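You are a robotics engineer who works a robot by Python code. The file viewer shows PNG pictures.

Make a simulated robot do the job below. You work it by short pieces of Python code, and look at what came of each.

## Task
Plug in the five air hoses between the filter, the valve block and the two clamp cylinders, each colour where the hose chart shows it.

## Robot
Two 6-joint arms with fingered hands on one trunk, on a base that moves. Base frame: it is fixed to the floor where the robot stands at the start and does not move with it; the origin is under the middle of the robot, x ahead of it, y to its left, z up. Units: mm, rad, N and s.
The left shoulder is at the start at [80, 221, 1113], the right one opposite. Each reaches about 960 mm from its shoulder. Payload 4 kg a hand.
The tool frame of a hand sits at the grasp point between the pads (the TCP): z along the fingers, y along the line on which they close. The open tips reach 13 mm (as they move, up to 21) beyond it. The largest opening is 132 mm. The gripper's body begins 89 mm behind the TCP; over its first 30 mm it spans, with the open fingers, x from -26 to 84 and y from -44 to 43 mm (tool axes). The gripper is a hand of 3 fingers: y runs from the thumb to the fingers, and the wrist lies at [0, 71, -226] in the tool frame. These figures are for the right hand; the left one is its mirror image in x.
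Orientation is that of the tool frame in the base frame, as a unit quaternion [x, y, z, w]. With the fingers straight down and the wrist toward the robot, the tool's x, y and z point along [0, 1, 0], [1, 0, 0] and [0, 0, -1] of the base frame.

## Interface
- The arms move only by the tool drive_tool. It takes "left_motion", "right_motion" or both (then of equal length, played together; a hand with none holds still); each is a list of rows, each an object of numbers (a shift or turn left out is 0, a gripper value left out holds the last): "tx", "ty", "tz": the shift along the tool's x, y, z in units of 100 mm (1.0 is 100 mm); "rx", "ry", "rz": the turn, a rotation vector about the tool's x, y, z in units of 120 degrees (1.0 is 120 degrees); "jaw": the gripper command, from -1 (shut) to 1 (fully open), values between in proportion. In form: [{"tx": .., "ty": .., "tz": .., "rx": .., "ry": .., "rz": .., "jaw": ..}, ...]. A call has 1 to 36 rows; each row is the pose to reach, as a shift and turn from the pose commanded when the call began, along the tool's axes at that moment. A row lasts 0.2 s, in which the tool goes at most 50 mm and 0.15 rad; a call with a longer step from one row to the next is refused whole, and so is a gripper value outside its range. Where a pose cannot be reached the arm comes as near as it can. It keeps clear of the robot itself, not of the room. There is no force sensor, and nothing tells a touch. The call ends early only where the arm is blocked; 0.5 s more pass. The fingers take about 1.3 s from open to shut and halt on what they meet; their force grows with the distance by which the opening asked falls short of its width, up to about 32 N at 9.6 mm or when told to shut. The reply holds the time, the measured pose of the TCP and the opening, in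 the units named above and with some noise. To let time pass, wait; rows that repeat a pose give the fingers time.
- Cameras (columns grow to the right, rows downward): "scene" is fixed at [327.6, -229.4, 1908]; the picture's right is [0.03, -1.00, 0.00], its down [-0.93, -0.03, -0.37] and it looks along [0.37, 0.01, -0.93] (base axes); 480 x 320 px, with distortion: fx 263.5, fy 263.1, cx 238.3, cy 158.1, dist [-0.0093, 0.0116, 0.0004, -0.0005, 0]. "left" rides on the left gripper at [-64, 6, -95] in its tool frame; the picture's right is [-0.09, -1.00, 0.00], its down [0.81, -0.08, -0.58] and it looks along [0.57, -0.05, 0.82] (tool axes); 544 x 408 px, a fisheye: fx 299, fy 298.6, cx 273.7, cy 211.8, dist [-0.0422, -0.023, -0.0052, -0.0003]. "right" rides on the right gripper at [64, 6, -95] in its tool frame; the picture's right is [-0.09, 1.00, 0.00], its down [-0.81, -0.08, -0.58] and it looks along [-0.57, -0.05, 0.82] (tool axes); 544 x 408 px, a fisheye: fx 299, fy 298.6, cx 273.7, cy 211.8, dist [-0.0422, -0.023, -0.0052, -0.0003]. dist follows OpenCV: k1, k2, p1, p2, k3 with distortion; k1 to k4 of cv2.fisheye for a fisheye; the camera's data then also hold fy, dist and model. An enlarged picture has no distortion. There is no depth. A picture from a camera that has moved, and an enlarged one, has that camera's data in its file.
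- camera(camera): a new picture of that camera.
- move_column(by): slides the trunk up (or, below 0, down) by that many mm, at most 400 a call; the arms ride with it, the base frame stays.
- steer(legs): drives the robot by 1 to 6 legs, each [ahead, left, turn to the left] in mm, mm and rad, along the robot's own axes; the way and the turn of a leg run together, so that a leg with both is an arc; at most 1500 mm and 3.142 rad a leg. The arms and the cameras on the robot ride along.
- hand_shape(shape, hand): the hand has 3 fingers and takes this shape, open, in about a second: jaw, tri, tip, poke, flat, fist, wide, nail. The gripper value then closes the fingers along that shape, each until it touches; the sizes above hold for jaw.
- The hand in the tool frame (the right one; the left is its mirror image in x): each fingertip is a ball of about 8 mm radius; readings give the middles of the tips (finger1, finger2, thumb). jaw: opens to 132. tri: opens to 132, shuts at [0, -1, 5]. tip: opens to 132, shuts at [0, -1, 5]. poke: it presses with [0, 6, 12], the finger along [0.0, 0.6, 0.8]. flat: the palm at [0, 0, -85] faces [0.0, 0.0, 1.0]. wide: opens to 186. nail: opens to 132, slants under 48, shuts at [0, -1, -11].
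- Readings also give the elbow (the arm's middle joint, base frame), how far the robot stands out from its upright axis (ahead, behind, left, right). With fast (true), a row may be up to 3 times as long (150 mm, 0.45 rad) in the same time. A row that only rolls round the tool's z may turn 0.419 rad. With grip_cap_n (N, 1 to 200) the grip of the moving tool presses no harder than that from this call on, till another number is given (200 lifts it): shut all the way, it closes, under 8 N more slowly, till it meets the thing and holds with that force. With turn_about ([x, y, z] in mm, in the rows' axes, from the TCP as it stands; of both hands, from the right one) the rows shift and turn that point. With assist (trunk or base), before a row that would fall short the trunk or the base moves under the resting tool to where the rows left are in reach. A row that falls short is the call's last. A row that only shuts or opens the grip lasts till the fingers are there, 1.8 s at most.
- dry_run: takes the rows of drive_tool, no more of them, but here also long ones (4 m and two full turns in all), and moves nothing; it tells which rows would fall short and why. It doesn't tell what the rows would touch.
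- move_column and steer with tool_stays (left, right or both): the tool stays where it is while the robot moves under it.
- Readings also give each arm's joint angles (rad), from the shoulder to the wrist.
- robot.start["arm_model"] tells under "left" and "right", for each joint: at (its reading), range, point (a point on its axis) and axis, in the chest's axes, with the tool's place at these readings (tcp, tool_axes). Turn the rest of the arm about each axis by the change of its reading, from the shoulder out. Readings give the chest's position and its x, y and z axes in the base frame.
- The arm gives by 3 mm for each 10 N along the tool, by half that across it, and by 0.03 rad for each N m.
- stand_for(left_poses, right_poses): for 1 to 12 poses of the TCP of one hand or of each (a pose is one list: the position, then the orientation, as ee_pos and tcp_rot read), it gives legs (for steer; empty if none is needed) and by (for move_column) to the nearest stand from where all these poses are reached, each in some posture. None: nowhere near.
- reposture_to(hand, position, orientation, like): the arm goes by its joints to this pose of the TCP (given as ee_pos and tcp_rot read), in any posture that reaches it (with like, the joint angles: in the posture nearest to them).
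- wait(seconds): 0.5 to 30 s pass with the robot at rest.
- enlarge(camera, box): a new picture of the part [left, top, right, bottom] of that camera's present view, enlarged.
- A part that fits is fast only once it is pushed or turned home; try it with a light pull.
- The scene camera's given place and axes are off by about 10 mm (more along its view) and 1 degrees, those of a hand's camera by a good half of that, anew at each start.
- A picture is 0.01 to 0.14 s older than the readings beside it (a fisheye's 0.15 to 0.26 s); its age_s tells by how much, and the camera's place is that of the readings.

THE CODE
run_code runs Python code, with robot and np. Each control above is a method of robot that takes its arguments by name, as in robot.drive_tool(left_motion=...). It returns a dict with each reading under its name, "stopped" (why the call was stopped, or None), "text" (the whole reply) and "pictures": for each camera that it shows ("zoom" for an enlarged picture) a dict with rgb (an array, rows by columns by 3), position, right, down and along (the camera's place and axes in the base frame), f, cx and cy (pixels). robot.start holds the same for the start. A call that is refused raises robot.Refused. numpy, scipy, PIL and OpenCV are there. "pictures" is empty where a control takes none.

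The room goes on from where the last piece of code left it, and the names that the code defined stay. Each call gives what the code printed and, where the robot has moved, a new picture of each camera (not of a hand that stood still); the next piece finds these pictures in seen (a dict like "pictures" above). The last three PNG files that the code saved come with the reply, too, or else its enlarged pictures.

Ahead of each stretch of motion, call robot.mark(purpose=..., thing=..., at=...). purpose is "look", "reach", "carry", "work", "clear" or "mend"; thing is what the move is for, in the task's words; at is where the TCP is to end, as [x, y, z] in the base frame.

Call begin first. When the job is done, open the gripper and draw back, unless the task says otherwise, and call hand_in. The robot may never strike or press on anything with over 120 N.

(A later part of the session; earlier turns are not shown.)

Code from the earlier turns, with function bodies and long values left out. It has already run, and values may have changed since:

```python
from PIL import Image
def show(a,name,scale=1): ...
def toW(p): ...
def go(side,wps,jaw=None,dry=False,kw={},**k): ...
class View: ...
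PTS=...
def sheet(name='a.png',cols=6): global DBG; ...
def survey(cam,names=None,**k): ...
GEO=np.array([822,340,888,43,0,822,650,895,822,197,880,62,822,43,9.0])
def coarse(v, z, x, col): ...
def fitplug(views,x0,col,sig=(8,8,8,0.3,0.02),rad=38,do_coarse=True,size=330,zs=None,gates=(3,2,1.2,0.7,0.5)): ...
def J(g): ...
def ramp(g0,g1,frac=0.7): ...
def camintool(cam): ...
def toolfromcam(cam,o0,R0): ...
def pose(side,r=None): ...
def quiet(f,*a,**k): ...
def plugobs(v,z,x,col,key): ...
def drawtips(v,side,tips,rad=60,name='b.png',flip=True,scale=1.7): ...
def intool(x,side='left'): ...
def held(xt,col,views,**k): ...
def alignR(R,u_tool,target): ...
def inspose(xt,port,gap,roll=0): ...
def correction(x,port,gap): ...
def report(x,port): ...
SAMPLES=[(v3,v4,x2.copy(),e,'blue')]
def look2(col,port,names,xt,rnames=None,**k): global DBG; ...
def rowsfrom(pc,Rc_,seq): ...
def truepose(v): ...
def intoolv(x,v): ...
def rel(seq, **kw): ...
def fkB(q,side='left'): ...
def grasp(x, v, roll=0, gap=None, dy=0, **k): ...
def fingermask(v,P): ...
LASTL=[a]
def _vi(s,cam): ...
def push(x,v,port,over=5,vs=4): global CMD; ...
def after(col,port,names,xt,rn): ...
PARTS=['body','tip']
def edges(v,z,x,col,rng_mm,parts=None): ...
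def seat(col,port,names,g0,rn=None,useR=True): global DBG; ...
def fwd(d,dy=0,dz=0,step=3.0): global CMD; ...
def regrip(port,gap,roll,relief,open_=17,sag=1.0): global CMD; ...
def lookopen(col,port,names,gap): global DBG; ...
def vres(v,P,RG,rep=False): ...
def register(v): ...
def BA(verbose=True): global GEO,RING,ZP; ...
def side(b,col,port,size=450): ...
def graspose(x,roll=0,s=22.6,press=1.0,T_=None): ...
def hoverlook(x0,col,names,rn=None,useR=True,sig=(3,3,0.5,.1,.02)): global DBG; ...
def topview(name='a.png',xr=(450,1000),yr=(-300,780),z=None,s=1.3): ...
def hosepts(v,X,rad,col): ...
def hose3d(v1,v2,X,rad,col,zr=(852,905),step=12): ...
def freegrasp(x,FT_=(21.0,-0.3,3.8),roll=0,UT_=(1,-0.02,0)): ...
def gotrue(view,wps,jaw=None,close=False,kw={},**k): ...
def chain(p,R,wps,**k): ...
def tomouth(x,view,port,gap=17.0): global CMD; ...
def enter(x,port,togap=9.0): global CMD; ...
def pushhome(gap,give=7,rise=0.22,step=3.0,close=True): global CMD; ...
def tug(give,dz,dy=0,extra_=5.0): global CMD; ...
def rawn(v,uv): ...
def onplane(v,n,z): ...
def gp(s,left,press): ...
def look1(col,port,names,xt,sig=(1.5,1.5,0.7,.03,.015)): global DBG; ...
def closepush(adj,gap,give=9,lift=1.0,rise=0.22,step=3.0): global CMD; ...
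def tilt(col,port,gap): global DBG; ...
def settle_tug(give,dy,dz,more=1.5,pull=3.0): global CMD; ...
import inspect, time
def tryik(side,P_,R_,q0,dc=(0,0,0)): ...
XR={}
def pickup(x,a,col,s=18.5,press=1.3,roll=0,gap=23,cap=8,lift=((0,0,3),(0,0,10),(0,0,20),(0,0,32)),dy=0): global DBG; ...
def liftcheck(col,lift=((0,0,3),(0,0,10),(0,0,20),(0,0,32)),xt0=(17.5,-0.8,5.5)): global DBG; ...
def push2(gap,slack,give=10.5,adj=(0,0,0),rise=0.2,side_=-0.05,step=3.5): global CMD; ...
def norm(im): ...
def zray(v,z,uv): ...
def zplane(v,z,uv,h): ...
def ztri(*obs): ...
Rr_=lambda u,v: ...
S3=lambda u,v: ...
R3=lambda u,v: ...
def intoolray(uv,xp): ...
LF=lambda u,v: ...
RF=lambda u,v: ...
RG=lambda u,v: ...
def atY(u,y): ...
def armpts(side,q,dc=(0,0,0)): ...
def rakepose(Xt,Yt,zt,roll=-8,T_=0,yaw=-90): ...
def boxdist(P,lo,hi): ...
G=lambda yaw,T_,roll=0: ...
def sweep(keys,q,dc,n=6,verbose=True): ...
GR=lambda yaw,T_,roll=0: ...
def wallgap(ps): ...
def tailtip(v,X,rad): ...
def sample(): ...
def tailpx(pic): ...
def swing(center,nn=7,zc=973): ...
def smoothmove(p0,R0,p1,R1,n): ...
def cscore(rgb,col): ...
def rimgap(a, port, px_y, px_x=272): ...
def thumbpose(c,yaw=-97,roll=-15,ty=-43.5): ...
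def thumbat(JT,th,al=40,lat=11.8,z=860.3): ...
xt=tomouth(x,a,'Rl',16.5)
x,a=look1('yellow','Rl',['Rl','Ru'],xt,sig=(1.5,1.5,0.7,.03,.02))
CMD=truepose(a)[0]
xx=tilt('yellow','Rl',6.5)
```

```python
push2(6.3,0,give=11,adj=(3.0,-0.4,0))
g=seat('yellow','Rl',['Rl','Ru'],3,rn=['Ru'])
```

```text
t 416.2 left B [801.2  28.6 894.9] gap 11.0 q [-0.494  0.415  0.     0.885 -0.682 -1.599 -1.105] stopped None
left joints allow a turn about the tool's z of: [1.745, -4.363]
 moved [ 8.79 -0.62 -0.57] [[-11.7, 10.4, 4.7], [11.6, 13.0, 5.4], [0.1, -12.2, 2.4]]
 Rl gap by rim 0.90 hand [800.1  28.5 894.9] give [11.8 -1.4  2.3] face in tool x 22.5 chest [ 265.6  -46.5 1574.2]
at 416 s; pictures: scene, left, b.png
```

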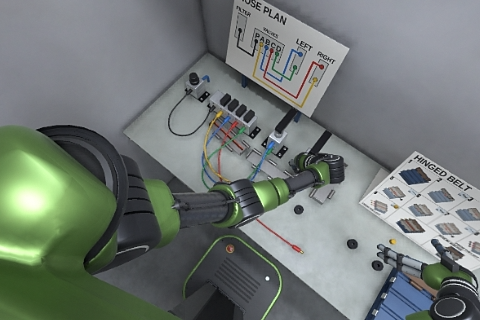

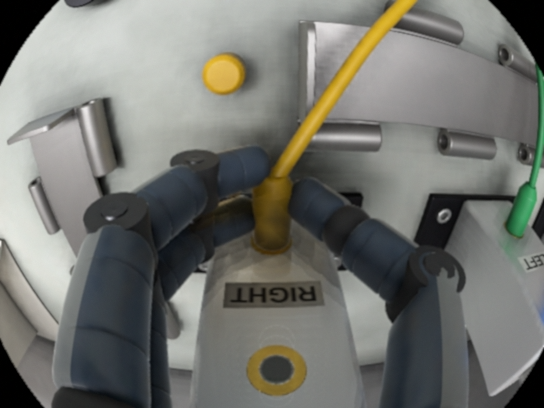

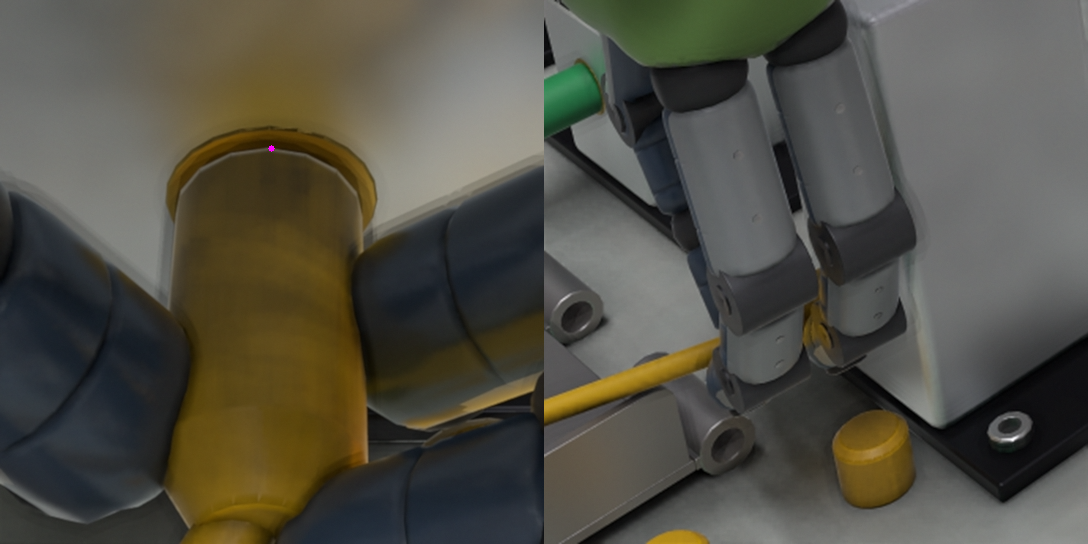

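```python
fwd(1.2,dy=-1.2,dz=1.0)
g=seat('yellow','Rl',['Rl','Ru'],3,useR=False); A1=np.array(Image.open('b.png'))
gv=CMD-truepose(LASTL[0])[0]
settle_tug(gv[0],gv[1],gv[2],more=0,pull=5.5)
g=seat('yellow','Rl',['Rl','Ru'],3,useR=False); A2=np.array(Image.open('b.png'))
show(np.hstack([A1,A2]),'b.png')
```

```text
t 416.8 left B [801.3  28.3 894.8] gap 11.0 q [-0.494  0.421  0.     0.874 -0.682 -1.597 -1.101] stopped None
left joints allow a turn about the tool's z of: [1.745, -4.363]
 moved [ 0.11 -0.29 -0.08] [[-11.7, 10.4, 4.7], [12.6, 13.0, 5.3], [0.1, -12.2, 2.4]]
 Rl gap by rim -1.50 hand [801.9  28.2 894.8] give [11.2 -2.3  3.4] face in tool x 23.1 chest [ 264.2  -46.2 1573.8]
t 418.0 left B [801.4  27.9 895.6] gap 10.9 q [-0.501  0.38   0.     0.944 -0.686 -1.606 -1.098] stopped None
left joints allow a turn about the tool's z of: [1.745, -4.363]
 moved [ 0.05 -0.44  0.74] [[-11.7, 10.4, 4.7], [12.3, 13.1, 5.6], [0.1, -12.2, 2.4]]
 Rl gap by rim -1.50 hand [801.   28.  894.5] give [-4.6  0.3  0.3] face in tool x 23.9 chest [ 269.5  -46.7 1573.4]
at 418 s; pictures: scene, b.png
```

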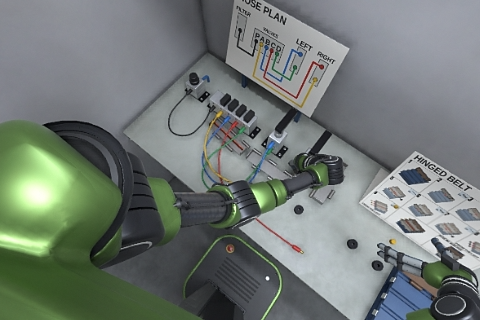

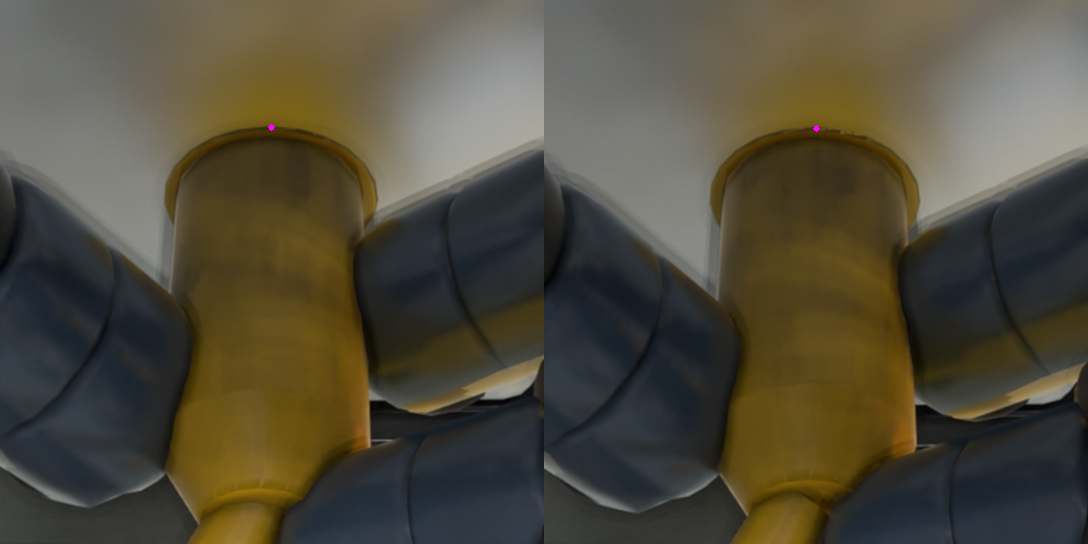

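```python
robot.mark(purpose='clear',thing='yellow hose plug in RIGHT',at=list(map(float,toW([788,28,935]))))
r=rel([([0,0,0],J(24)),([-1,0,8],None),([-4,0,24],None),([-12,0,42],None)])
time.sleep(0.8)
b=quiet(survey,'right',['Ru','Lu','Ll','Rl'],tol=10); register(b); a=quiet(survey,'left',['Ru'],tol=6,rad=16); register(a)
ims=[]
for n in ['Rl','Ll','Lu','D']:
    z=b.zoom(PTS[n]-[12,0,0],20); ims.append(z['rgb'][::-1,::-1][:, 60:484])
show(np.hstack(ims),'a.png',1.0)
z=a.zoom(PTS['Rl']-[8,0,0],22); show(z['rgb'][::-1,::-1],'b.png',1.5)
```

```text
t 420.1 left B [784.5  30.  937.5] gap 24.7 q [-0.511  0.297  0.     1.192 -0.693 -1.744 -1.197] stopped None
left joints allow a turn about the tool's z of: [1.745, -0.698]
 moved [-16.82   2.18  41.92] [[-11.8, 20.2, 4.8], [12.2, 19.1, 5.1], [-0.4, -21.1, 4.1]]
 reg right ['Ru'] [ 0.16  0.18 -0.01] [-0.6  0.6  0.3] cost 0.1
 reg left ['Ru'] [-0.35 -1.43  3.16] [ 1.6 -0.3  0.1] cost 4.1
at 420 s; pictures: scene, left, a.png, b.png
```

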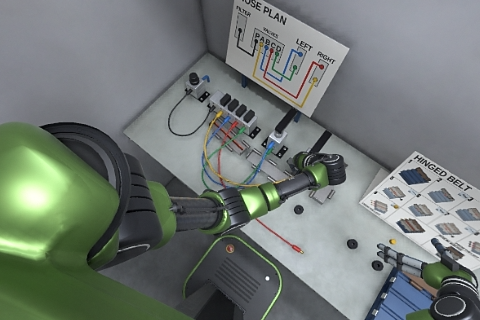

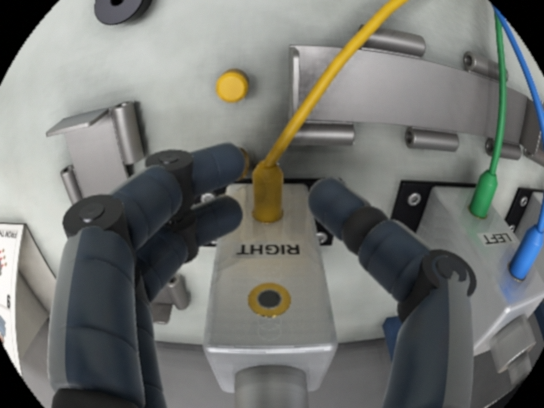

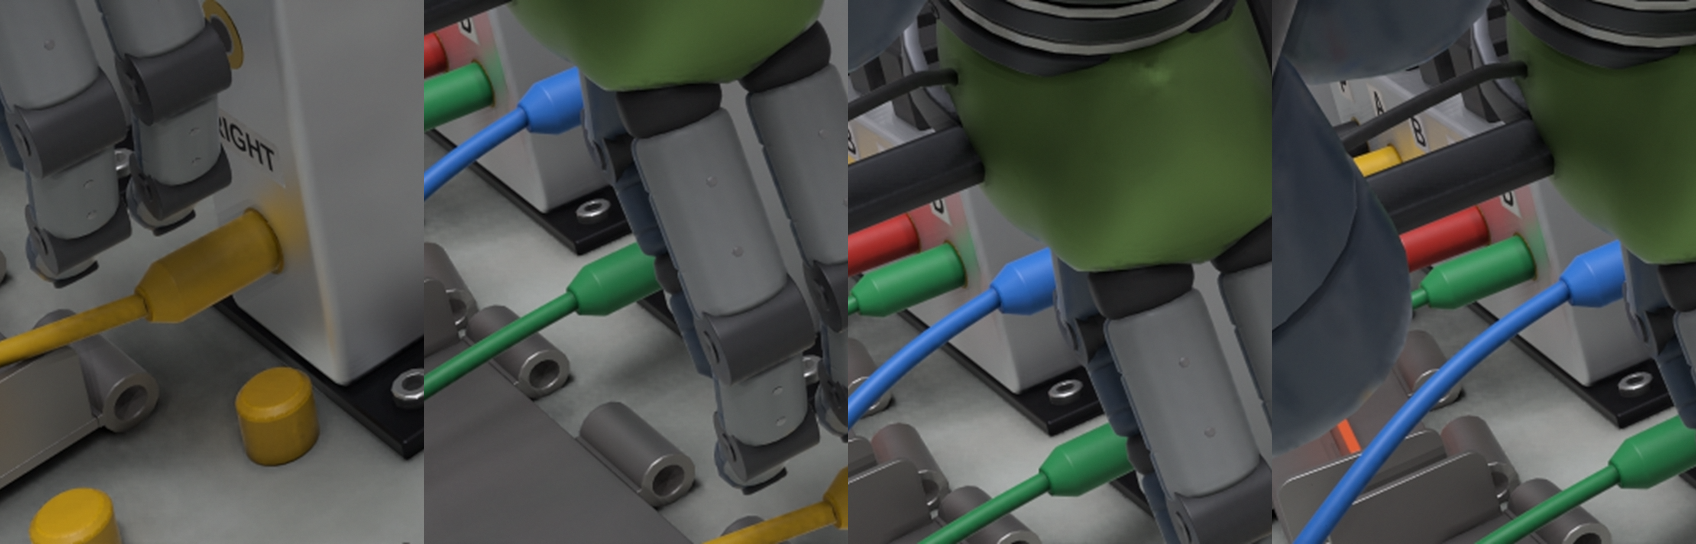

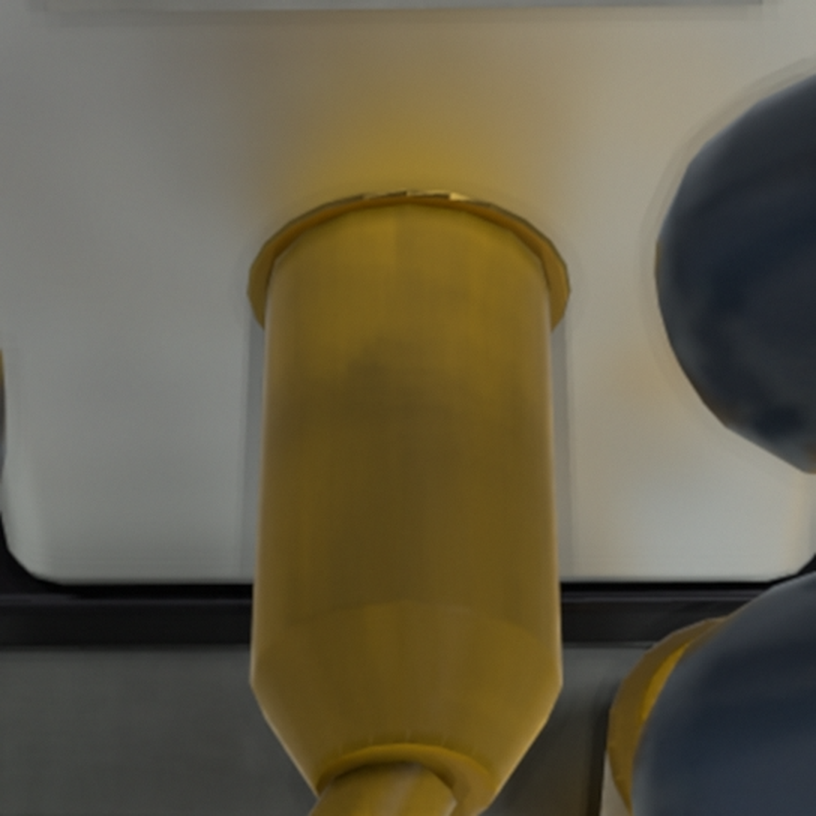

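```python
vs=View('scene'); DBG=[]
XR['red'],e=fitplug([vs],XR['red'],'red',size=400,sig=(8,8,0.1,.2,.01))
pg,Rg=graspose(XR['red'],0,s=18.5,press=1.3); print(pg)
p,R=pose('left')
wps=[(np.array([745,5,965.]),GR(-15,2,0),28),(np.array([600,-110,935.]),GR(-76,2,0),34),(pg+[0,0,31],Rg,18)]
ps,q=chain(p,R,wps,smooth=8,w=0.14)
robot.mark(purpose='reach',thing='free plug of the red hose',at=list(map(float,toW(pg))))
r=go('left',wps,smooth=8,w=0.14)
time.sleep(0.8)
b=quiet(survey,'right',['Ru'],tol=10); register(b)
ims=[]
for n in ['Rl','Ll','Lu','D']:
    z=b.zoom(PTS[n]-[12,0,0],20); ims.append(z['rgb'][::-1,::-1][:, 60:484])
show(np.hstack(ims),'a.png',1.0)
vs=topview('b.png')
```

```text
red face [ 564.75 -146.42  859.1 ] yaw -85.1 pitch 0.0 sd [0.13 0.25 0.1 ] [0.4 0.6] n [155] rms [0.26]
[ 562.733 -127.77   865.218]
15 0.244 [-1.128 -0.091  0.     1.549 -0.674 -1.215 -1.776]
t 423.5 left B [ 561.8 -129.   897.4] gap 24.5 q [-1.136 -0.093  0.     1.56  -0.677 -1.223 -1.773] stopped None
left joints allow a turn about the tool's z of: [0.873, -1.396]
 rows 15 err [-0.9 -1.2  1.2] rot [-0.005 -0.002 -0.001]
 reg right ['Ru'] [ 0.13  0.18 -0.02] [-0.7  0.5  0.3] cost 0.2
at 423 s; pictures: scene, left, a.png, b.png
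```

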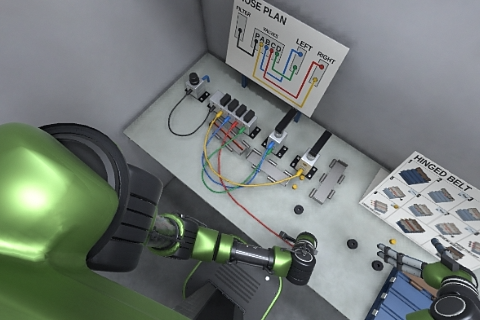

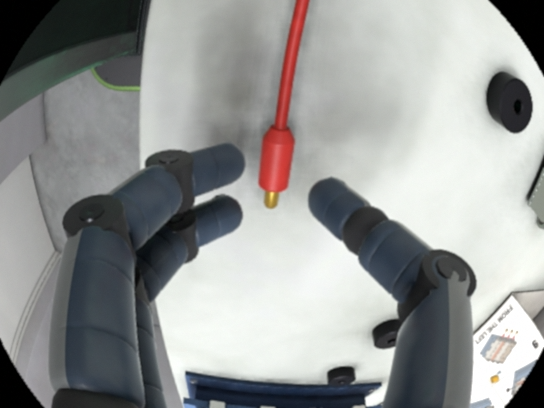

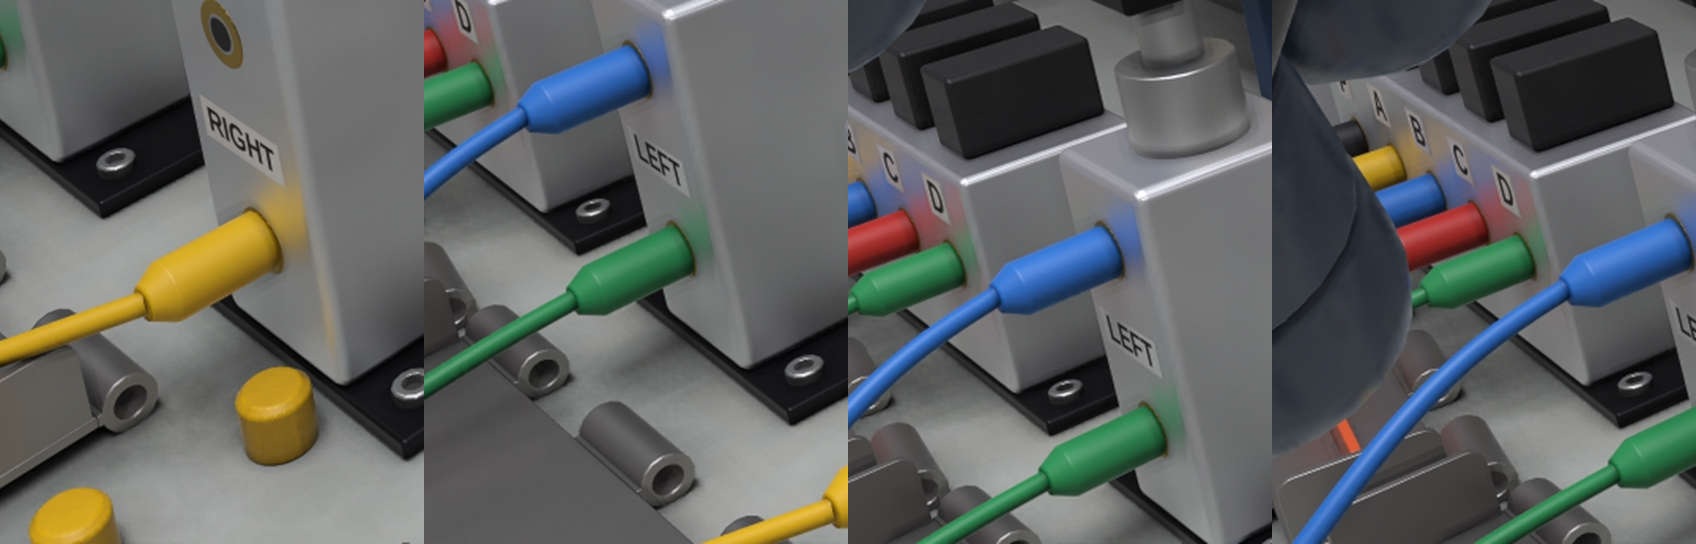

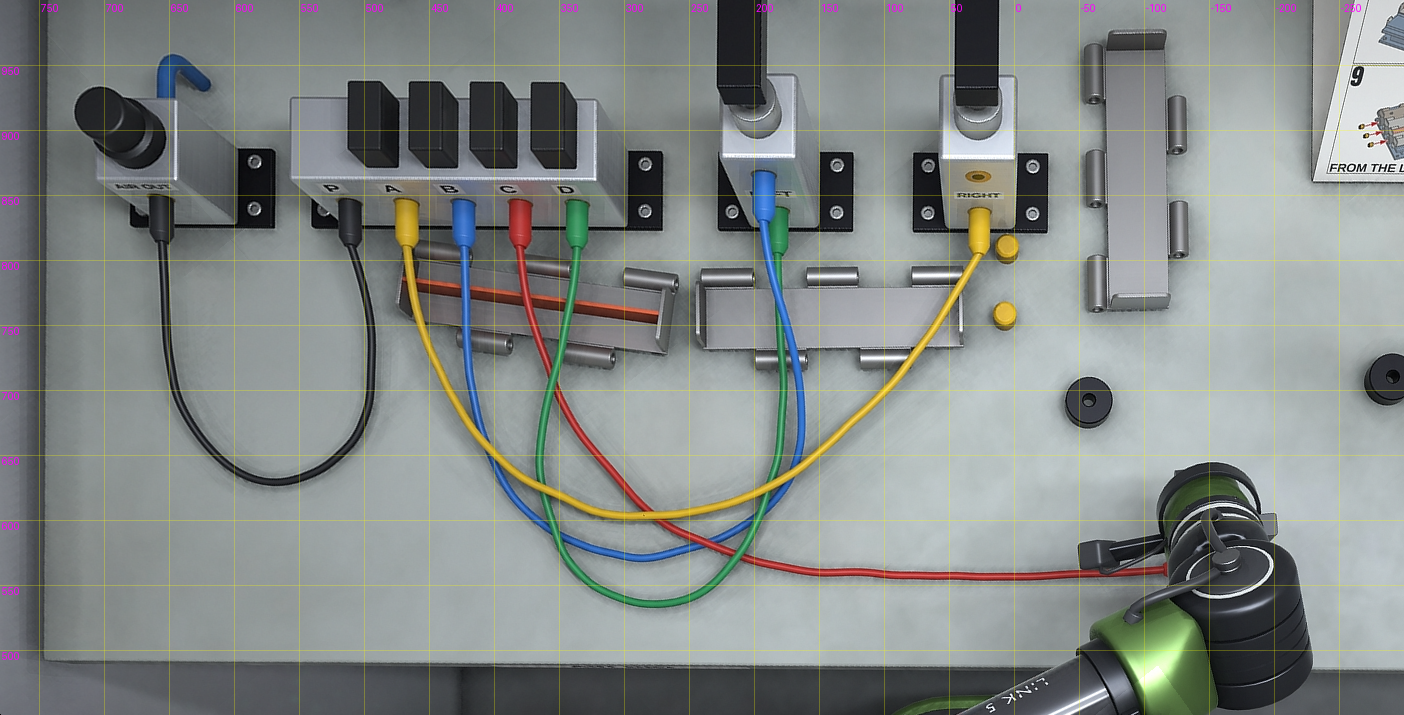

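```python
COL=dict(F='black',P='black',A='yellow',B='blue',C='red',D='green',Ll='green',Lu='blue',Rl='yellow')
vs=quiet(survey,'scene',['Ru'],tol=10); print({k:o.get('n') for k,o in vs.obs.items()}, vs.nrm(PTS['Ru']))
DBG=[]; PARTS[:]=['body']
for n,col in COL.items():
    xs,e=quiet(fitplug,[vs],np.r_[PTS[n],GEO[4],0.0],col,size=300,sig=(2,.5,.05,.02,.005),do_coarse=False,rad=30); report(xs,n)
sheet('a.png',cols=5); DBG=[]
for n in ['Rl','Ll','Lu','D']:
    xs,e=quiet(fitplug,[b],np.r_[PTS[n],GEO[4],0.0],COL[n],size=450,sig=(2,.05,.5,.005,.02),do_coarse=False,rad=30); report(xs,n)
sheet('b.png',cols=4); PARTS[:]=['body','tip']
```

```text
{'Ru': array([0.252, 0.025])} [0.253 0.025]
 F: face gap 0.56; tip off y -0.05 z 0.00; face off y -0.19 z -0.00; yaw 0.6 pitch 0.0
 P: face gap 0.51; tip off y 0.03 z 0.00; face off y -0.18 z -0.00; yaw 0.9 pitch 0.0
 A: face gap 0.03; tip off y -0.04 z 0.01; face off y -0.20 z -0.00; yaw 0.7 pitch 0.0
 B: face gap 0.47; tip off y -0.01 z 0.00; face off y -0.16 z -0.00; yaw 0.7 pitch 0.0
 C: face gap -0.04; tip off y -0.02 z 0.00; face off y -0.05 z -0.00; yaw 0.1 pitch 0.0
 D: face gap 0.14; tip off y -0.06 z 0.00; face off y 0.00 z -0.00; yaw -0.3 pitch 0.0
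 Ll: face gap -0.17; tip off y -0.08 z 0.00; face off y -0.16 z -0.00; yaw 0.4 pitch 0.0
 Lu: face gap 0.63; tip off y -0.07 z 0.00; face off y -0.11 z -0.00; yaw 0.2 pitch 0.0
 Rl: face gap -0.24; tip off y -0.04 z 0.00; face off y -0.07 z 0.00; yaw 0.2 pitch 0.0
 Rl: face gap 0.02; tip off y -0.01 z 0.35; face off y 0.00 z 0.62; yaw -0.1 pitch -1.2
 Ll: face gap -0.15; tip off y 0.01 z 0.19; face off y 0.00 z -0.12; yaw 0.0 pitch 1.4
 Lu: face gap 0.23; tip off y 0.01 z 0.13; face off y -0.00 z -0.23; yaw 0.0 pitch 1.6
 D: face gap 0.20; tip off y -0.00 z 0.01; face off y -0.00 z -0.03; yaw 0.0 pitch 0.2
at 423 s; pictures: a.png, b.png
```

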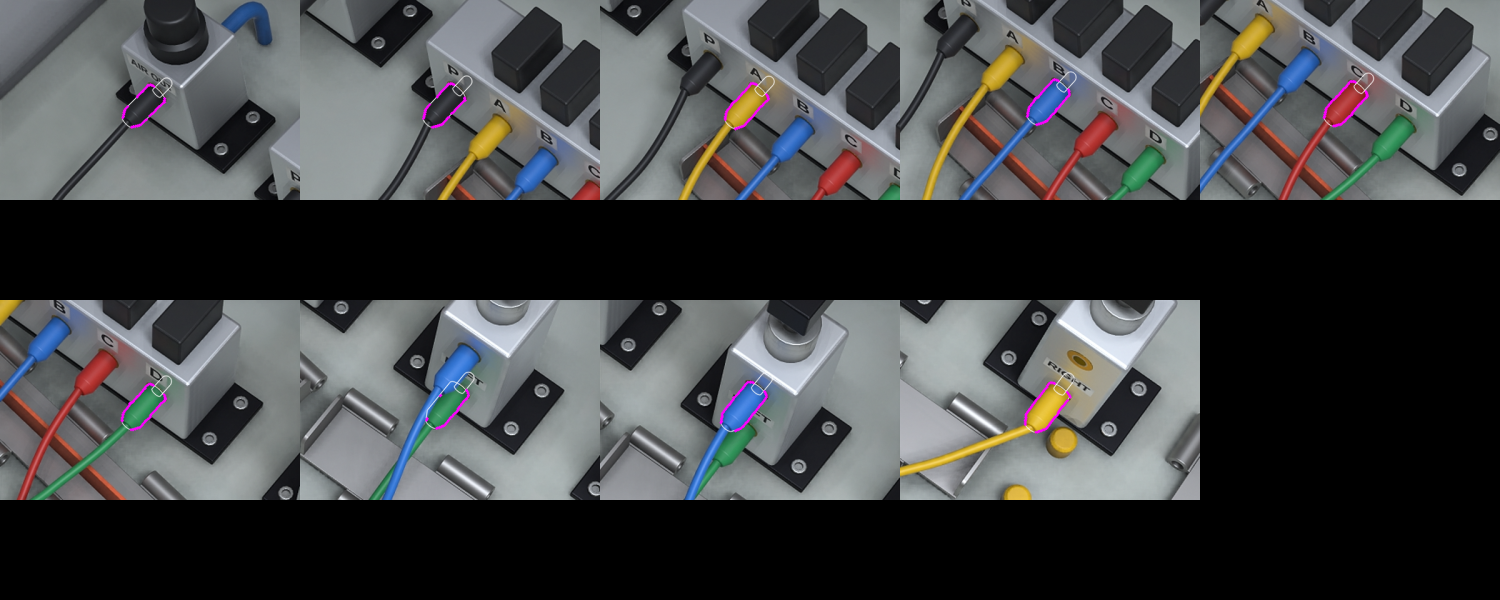

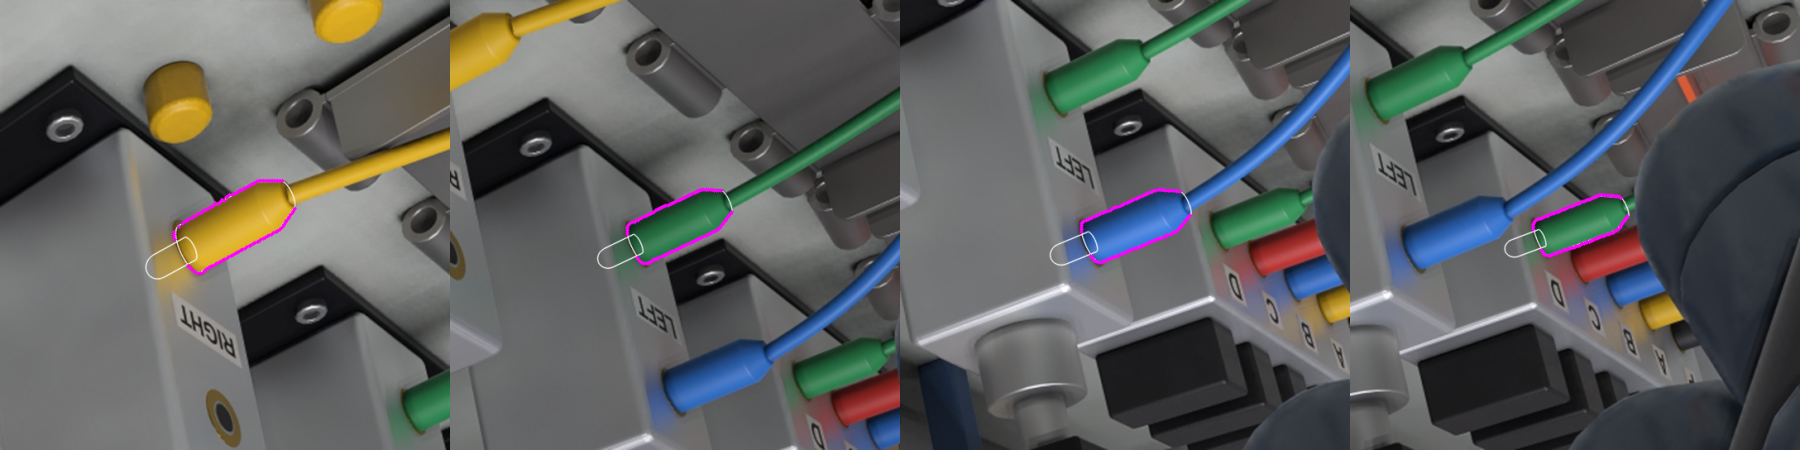

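```python
a=View('left'); DBG=[]
x,e=fitplug([a],XR['red'],'red',size=500,sig=(4,4,3,.1,.01)); print(intoolv(x,a))
x2,e=fitplug([a],XR['red'],'red',size=500,sig=(4,4,0.02,.1,.01)); print(intoolv(x2,a))
xx=(x+x2)/2; xx[2]=859.3; xx[4]=0
if pickup(xx,a,'red',s=19,gap=23) is not None:
    robot.mark(purpose='carry',thing='free plug of the red hose to the upper port of RIGHT',at=list(map(float,toW([783,26,957]))))
    xt=liftcheck('red',lift=((0,0,3),(0,0,10),(1,1,20),(4,3,32)))
```

```text
red face [ 563.27 -146.38  858.7 ] yaw -85.6 pitch 0.6 sd [0.05 0.21 0.35] [0.1 0.5] n [133] rms [0.29]
(array([15.901,  0.095, 39.393]), array([1.   , 0.008, 0.029]))
red face [ 563.23 -146.17  859.1 ] yaw -85.6 pitch 0.4 sd [0.03 0.08 0.02] [0.1 0.4] n [132] rms [0.36]
(array([15.703,  0.119, 38.984]), array([0.999, 0.009, 0.033]))
t 426.2 left B [ 562.3 -127.8  863.7] gap 12.0 q [-1.131 -0.07   0.     1.438 -0.693 -1.143 -1.724] stopped None
left joints allow a turn about the tool's z of: [0.873, -5.061]
[[-11.8, 14.3, 5.0], [12.2, 14.0, 4.5], [0.0, -14.0, 4.0]] 7
t 427.6 left B [ 565.5 -123.6  896.8] gap 12.1 q [-1.117 -0.096  0.     1.56  -0.667 -1.21  -1.801] stopped None
left joints allow a turn about the tool's z of: [0.873, -1.396]
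 moved [ 3.19  4.12 33.15] [[-11.8, 14.3, 5.0], [12.2, 14.0, 4.5], [0.0, -14.0, 4.0]]
red face [ 566.67 -142.72  892.19] yaw -82.7 pitch 2.2 sd [0.07 0.35 0.38] [0.2 0.6] n [75] rms [0.31]
 in tool [18.96  0.2   5.23] [ 0.999 -0.054 -0.007]
at 428 s; pictures: scene, left, a.png
```

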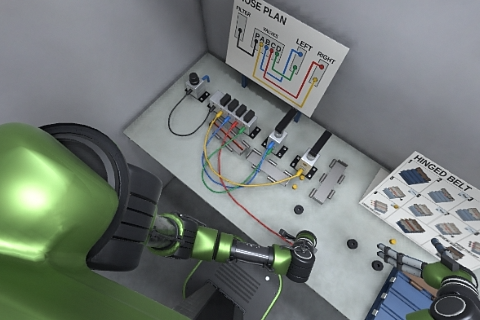

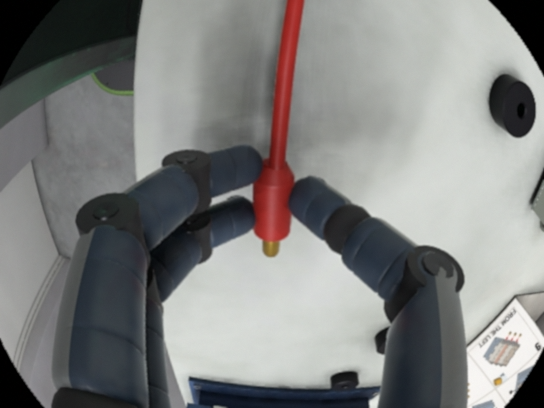

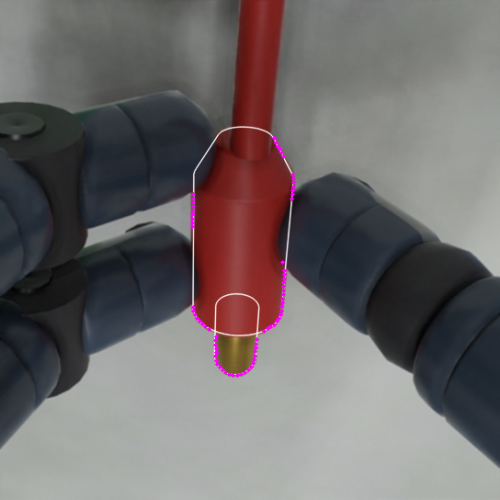

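```python
pi_,Ri=inspose(xt,'Ru',23,0); print(pi_)
p,R=pose('left')
wps=[(np.array([595,-85,935.]),GR(-68,2,0),24),(np.array([690,0,962.]),GR(-25,2,-2),28),(pi_+[-32,-3,4],Ri,20),(pi_+[0,-1.5,-1.5],Ri,9)]
ps,q=chain(p,R,wps,smooth=10,w=0.12)
r=go('left',wps,smooth=10,w=0.12)
time.sleep(0.9)
A=robot.camera(camera='left')['pictures']['left']['rgb']; B=robot.camera(camera='right')['pictures']['right']['rgb']
show(np.hstack([A[::-1,::-1],B[::-1,::-1]]),'b.png',1.6)
x,a=look1('red','Ru',['Ru'],xt,sig=(1.5,1.5,0.7,.03,.02))
```

```text
[781.631  27.962 957.477]
18 0.157 [-0.49   0.316  0.     1.221 -0.648 -1.806 -1.238]
t 431.5 left B [780.1  26.6 956.5] gap 11.3 q [-0.496  0.304  0.     1.248 -0.653 -1.817 -1.241] stopped None
left joints allow a turn about the tool's z of: [1.745, -0.349]
 rows 18 err [-1.5  0.2  0.6] rot [ 0.001 -0.001 -0.002]
 reg left ['Ru'] [ 0.11 -0.05  1.15] [ 0.3  0.1 -0. ] cost 0.6
red face [800.07  26.01 950.2 ] yaw -0.2 pitch 1.6 sd [0.46 0.07 0.52] [0.3 0.7] n [41] rms [0.89]
 Ru: face gap 23.44; tip off y -0.60 z -1.56; face off y -0.63 z -1.92; yaw 0.1 pitch 1.6
 true in tool [19.41 -0.42  5.25] [ 0.998 -0.058 -0.033]
at 432 s; pictures: scene, left, b.png, a.png
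```

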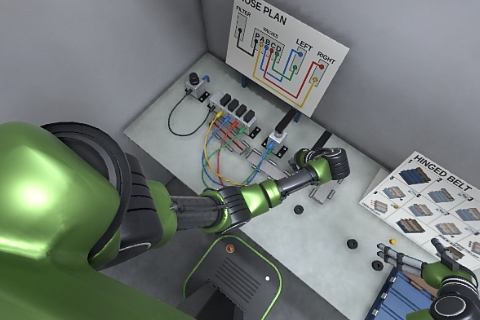

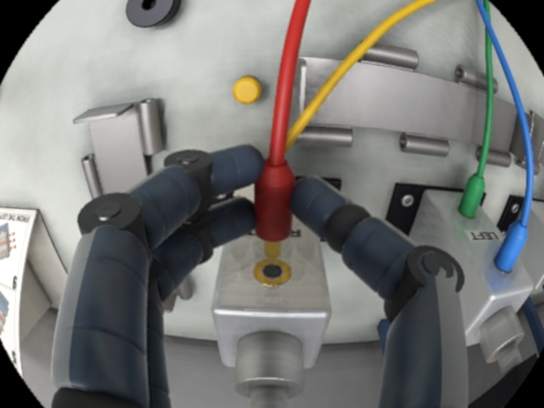

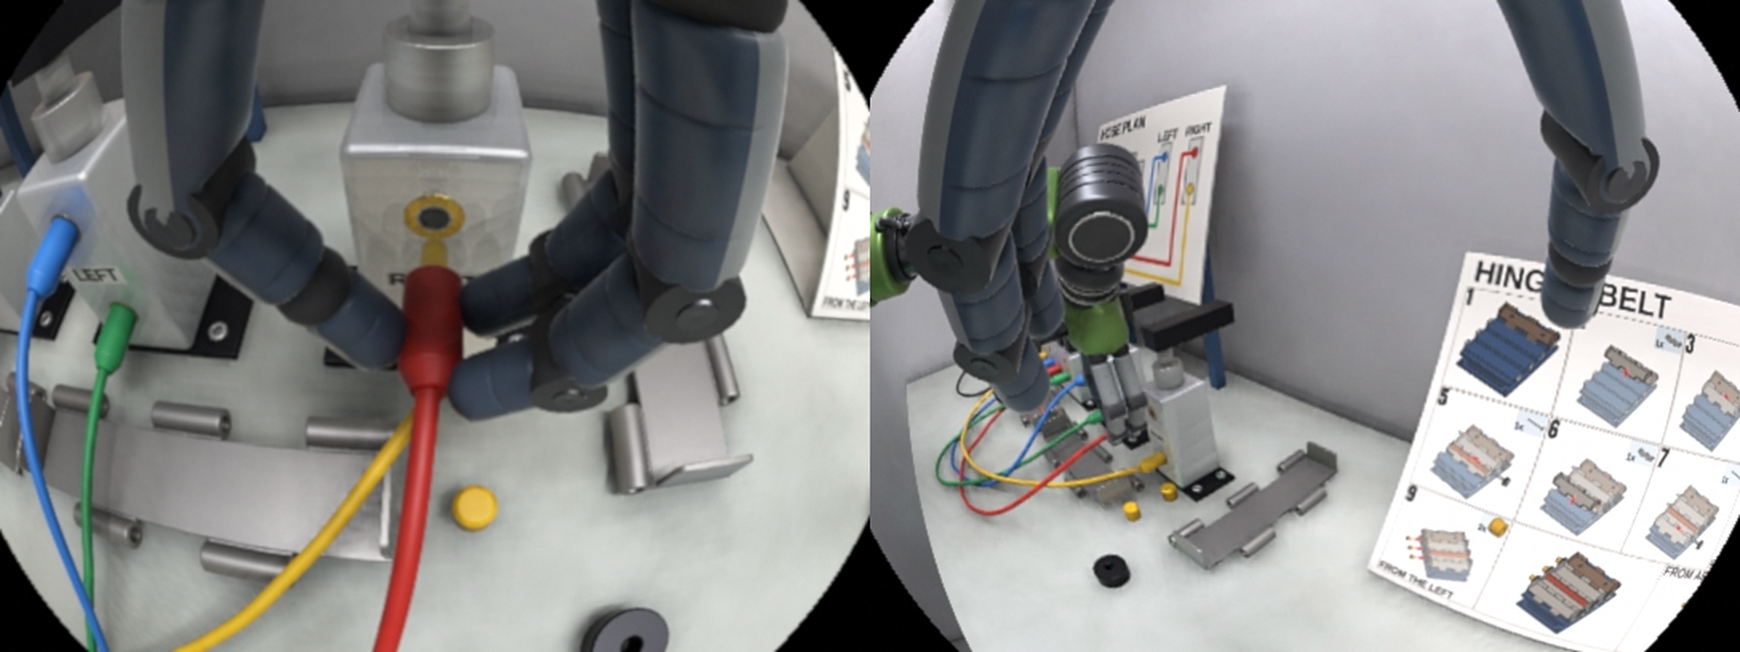

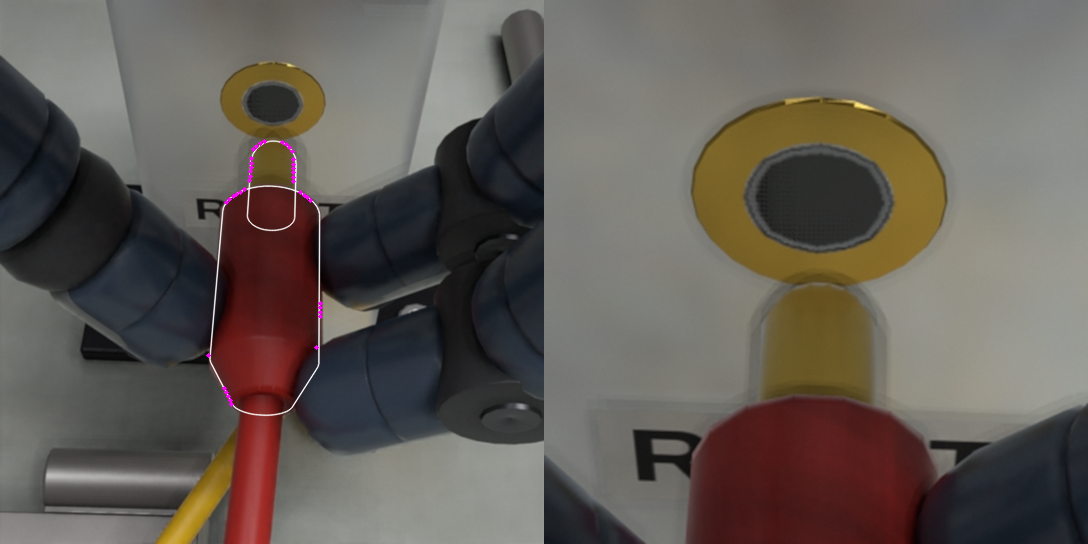

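```python
x=look2('red','Ru',['Ru'],intoolv(x,a),rnames=['Ru'],do_coarse=False,sig=(2,2,1.5,.04,.03)); a=SAMPLES[-1][0]; print(intoolv(x,a))
```

```text
reg left ['Ru'] [ 0.11 -0.05  1.14] [ 0.3  0.1 -0. ] cost 0.6
 reg right ['Ru'] [ 0.1   0.18 -0.02] [-0.6  0.4  0.3] cost 0.2
red face [799.06  26.05 951.31] yaw 0.5 pitch 1.9 sd [0.3  0.07 0.33] [0.2 0.8] n [42, 4] rms [0.92, 0.94]
 Ru: face gap 24.45; tip off y -0.39 z -0.37; face off y -0.59 z -0.81; yaw 0.9 pitch 1.9
 in tool [18.975 -0.58   5.138] [ 0.997 -0.071 -0.039]
(array([18.397, -0.401,  4.152]), array([ 0.997, -0.071, -0.039]))
at 432 s; pictures: a.png
```

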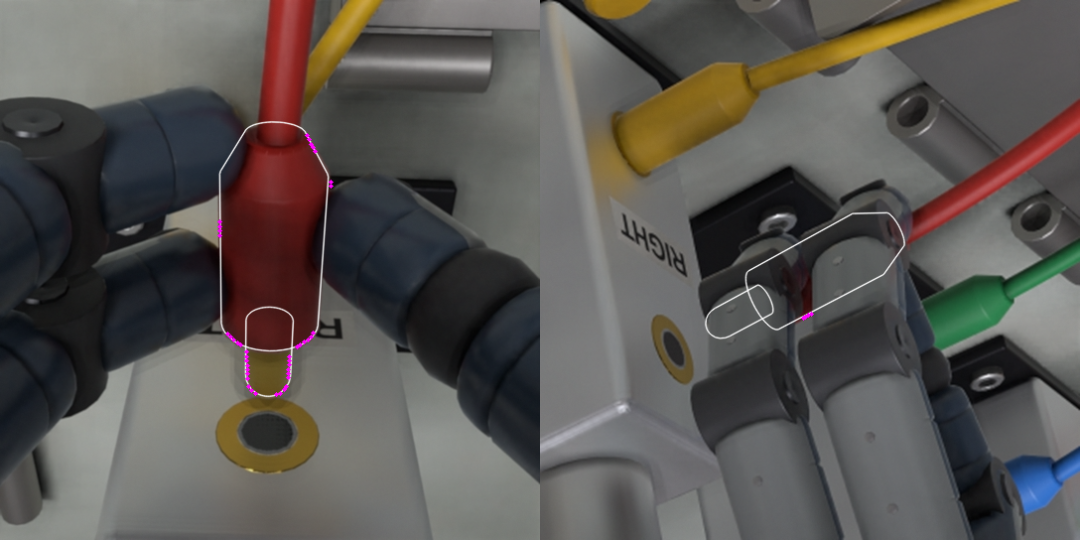

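```python
robot.mark(purpose='work',thing='red hose plug into the upper port of RIGHT',at=list(map(float,toW([801,26,957]))))
xx=x.copy(); xx[0]+=0.25; xx[2]-=0.25
xt=tomouth(xx,a,'Ru',16.5)
time.sleep(0.3)
x=look2('red','Ru',['Ru'],xt,rnames=['Ru'],do_coarse=False,sig=(1.5,1.5,1,.03,.02)); a=SAMPLES[-1][0]; print(intoolv(x,a))
z=a.zoom(PTS['Ru']-[8,0,0],18); show(z['rgb'][::-1,::-1],'b.png')
```

```text
t 432.5 left B [789.4  27.7 958.4] gap 11.3 q [-0.483  0.34   0.     1.197 -0.649 -1.815 -1.267] stopped None
left joints allow a turn about the tool's z of: [1.571, -0.349]
 reg left ['Ru'] [-0.16 -1.79  0.89] [ 1.6 -0.2  0. ] cost 1.7
 reg right ['Ru'] [ 0.13  0.16 -0.01] [-0.6  0.5  0.3] cost 0.1
red face [806.7   26.6  951.63] yaw -0.2 pitch 0.7 sd [0.29 0.08 0.35] [0.2 0.6] n [48, 3] rms [0.77, 1.31]
 Ru: face gap 16.81; tip off y 0.04 z -0.33; face off y 0.00 z -0.49; yaw 0.2 pitch 0.7
 in tool [17.548 -0.094  6.228] [ 0.997 -0.068 -0.045]
(array([18.638, -0.376,  4.339]), array([ 0.997, -0.068, -0.046]))
at 433 s; pictures: scene, left, a.png, b.png
```

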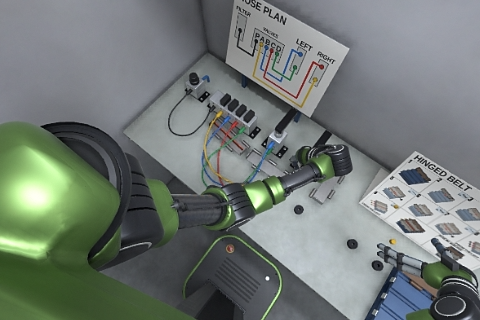

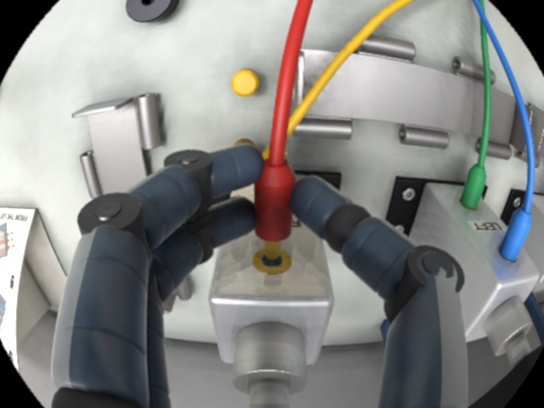

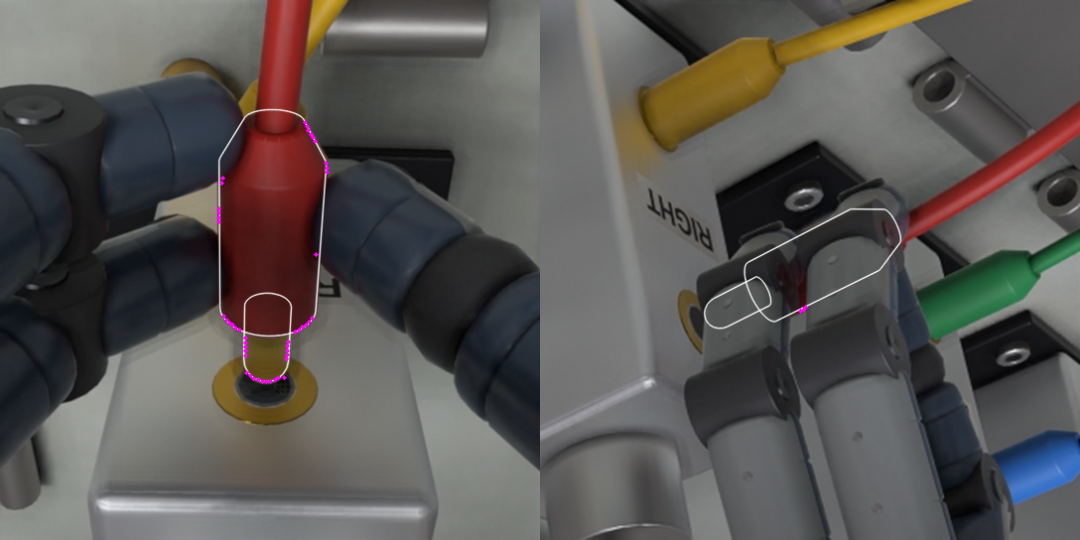

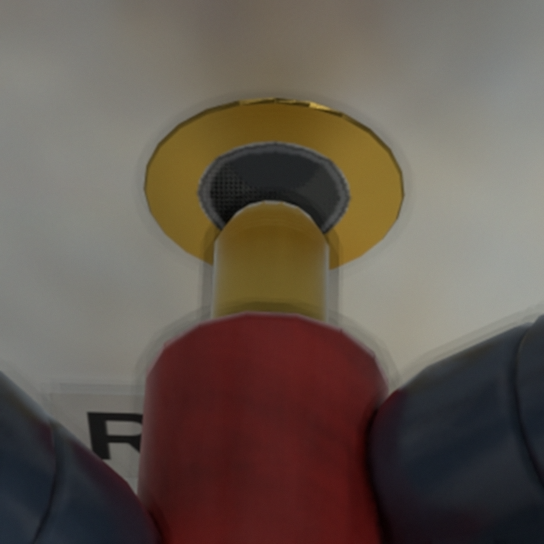

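```python
CMD=truepose(a)[0]
xx=x.copy(); xx[2]-=0.2
enter(xx,'Ru',togap=4.0)
g=seat('red','Ru',['Ru'],7,useR=False)
```

```text
t 434.4 left B [799.1  28.3 957.7] gap 11.2 q [-0.471  0.379  0.     1.141 -0.646 -1.796 -1.269] stopped None
left joints allow a turn about the tool's z of: [1.571, -0.524]
 moved [ 9.65  0.54 -0.77] [[-11.3, 13.2, 4.8], [12.2, 14.0, 4.5], [-0.3, -13.9, 4.1]]
 Ru gap by rim 5.70 hand [799.3  27.4 957.8] give [ 1.8 -0.  -0.7] face in tool x 18.8 chest [ 266.1  -46.6 1573.5]
at 434 s; pictures: scene, left, b.png
```

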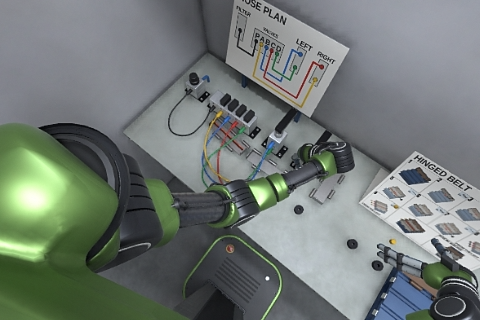

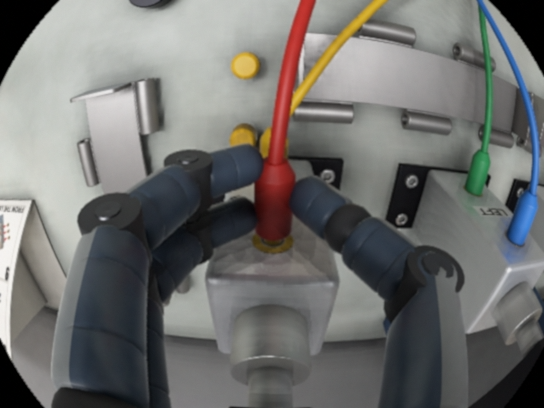

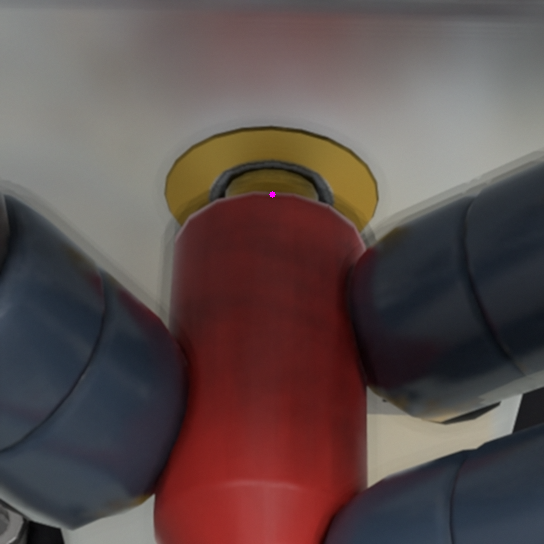

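```python
regrip('Ru',6.8,0,1.8,sag=0.4)
xo,ao=lookopen('red','Ru',['Ru'],5.7)
```

```text
t 435.7 left B [797.2  27.4 955.6] gap 16.1 q [-0.487  0.314  0.     1.232 -0.665 -1.763 -1.251] stopped None
left joints allow a turn about the tool's z of: [1.571, -0.524]
[[-12.1, 17.2, 4.9], [12.7, 15.6, 4.6], [0.7, -16.4, 3.4]]
 reg left ['Ru'] [ 0.17 -0.32  0.03] [ 0.3  0.2 -0. ] cost 0.1
red face [818.18  26.86 951.4 ] yaw 0.3 pitch 1.8 sd [0.27 0.1  0.27] [0.3 0.8] n [36] rms [0.64]
 Ru: face gap 5.33; tip off y 0.49 z -0.31; face off y 0.34 z -0.72; yaw 0.7 pitch 1.8
 in tool [21.128 -1.321  4.573] [ 0.995 -0.101 -0.003] axis at x=0 [0.    0.831 4.633] give [-3.   0.7 -0.1]
at 436 s; pictures: scene, left, a.png
```

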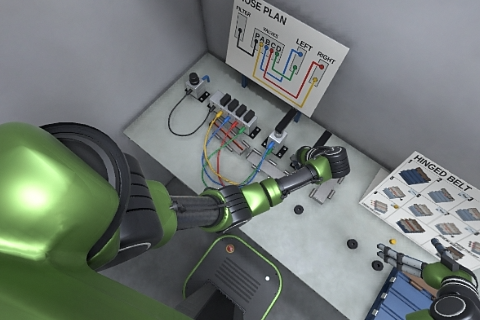

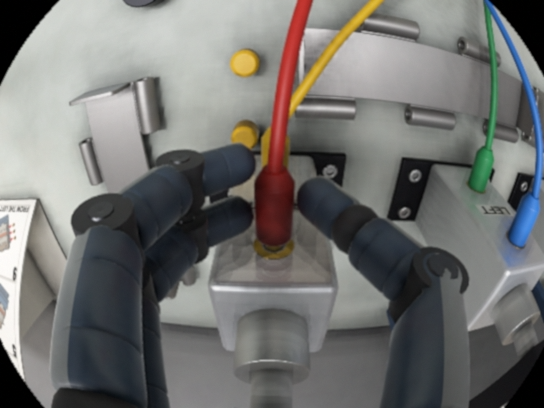

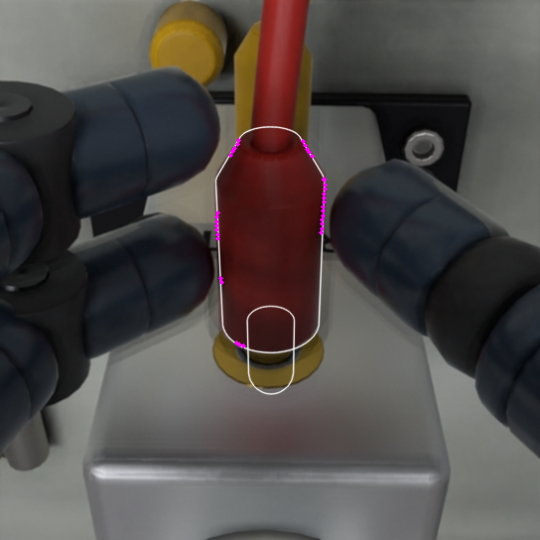

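```python
push2(5.5,3.0,give=10,adj=(-2.0,0.3,0))
g=seat('red','Ru',['Ru'],3,useR=False); A1=np.array(Image.open('b.png'))
xx=tilt('red','Ru',0.8)
```

```text
t 438.0 left B [802.7  29.5 957.1] gap 9.6 q [-0.475  0.349  0.     1.178 -0.661 -1.754 -1.264] stopped None
left joints allow a turn about the tool's z of: [1.571, -0.698]
 moved [5.58 2.07 1.48] [[-13.1, 12.0, 4.8], [12.1, 14.6, 5.5], [-0.4, -10.3, 1.0]]
 Ru gap by rim -0.70 hand [801.8  29.  956.3] give [ 8.6 -1.   0.9] face in tool x 22.5 chest [ 261.5  -47.  1573.2]
red face [824.45  26.53 952.23] yaw -0.3 pitch 0.6 sd [0.38 0.19 0.29] [0.5 2.2] n [17] rms [0.41]
 Ru: face gap -0.94; tip off y 0.06 z 0.26; face off y 0.04 z 0.11; yaw 0.1 pitch 0.6
 in tool [22.784  0.289  4.31 ] [ 0.996 -0.092 -0.   ]
at 438 s; pictures: scene, left, b.png, a.png
```

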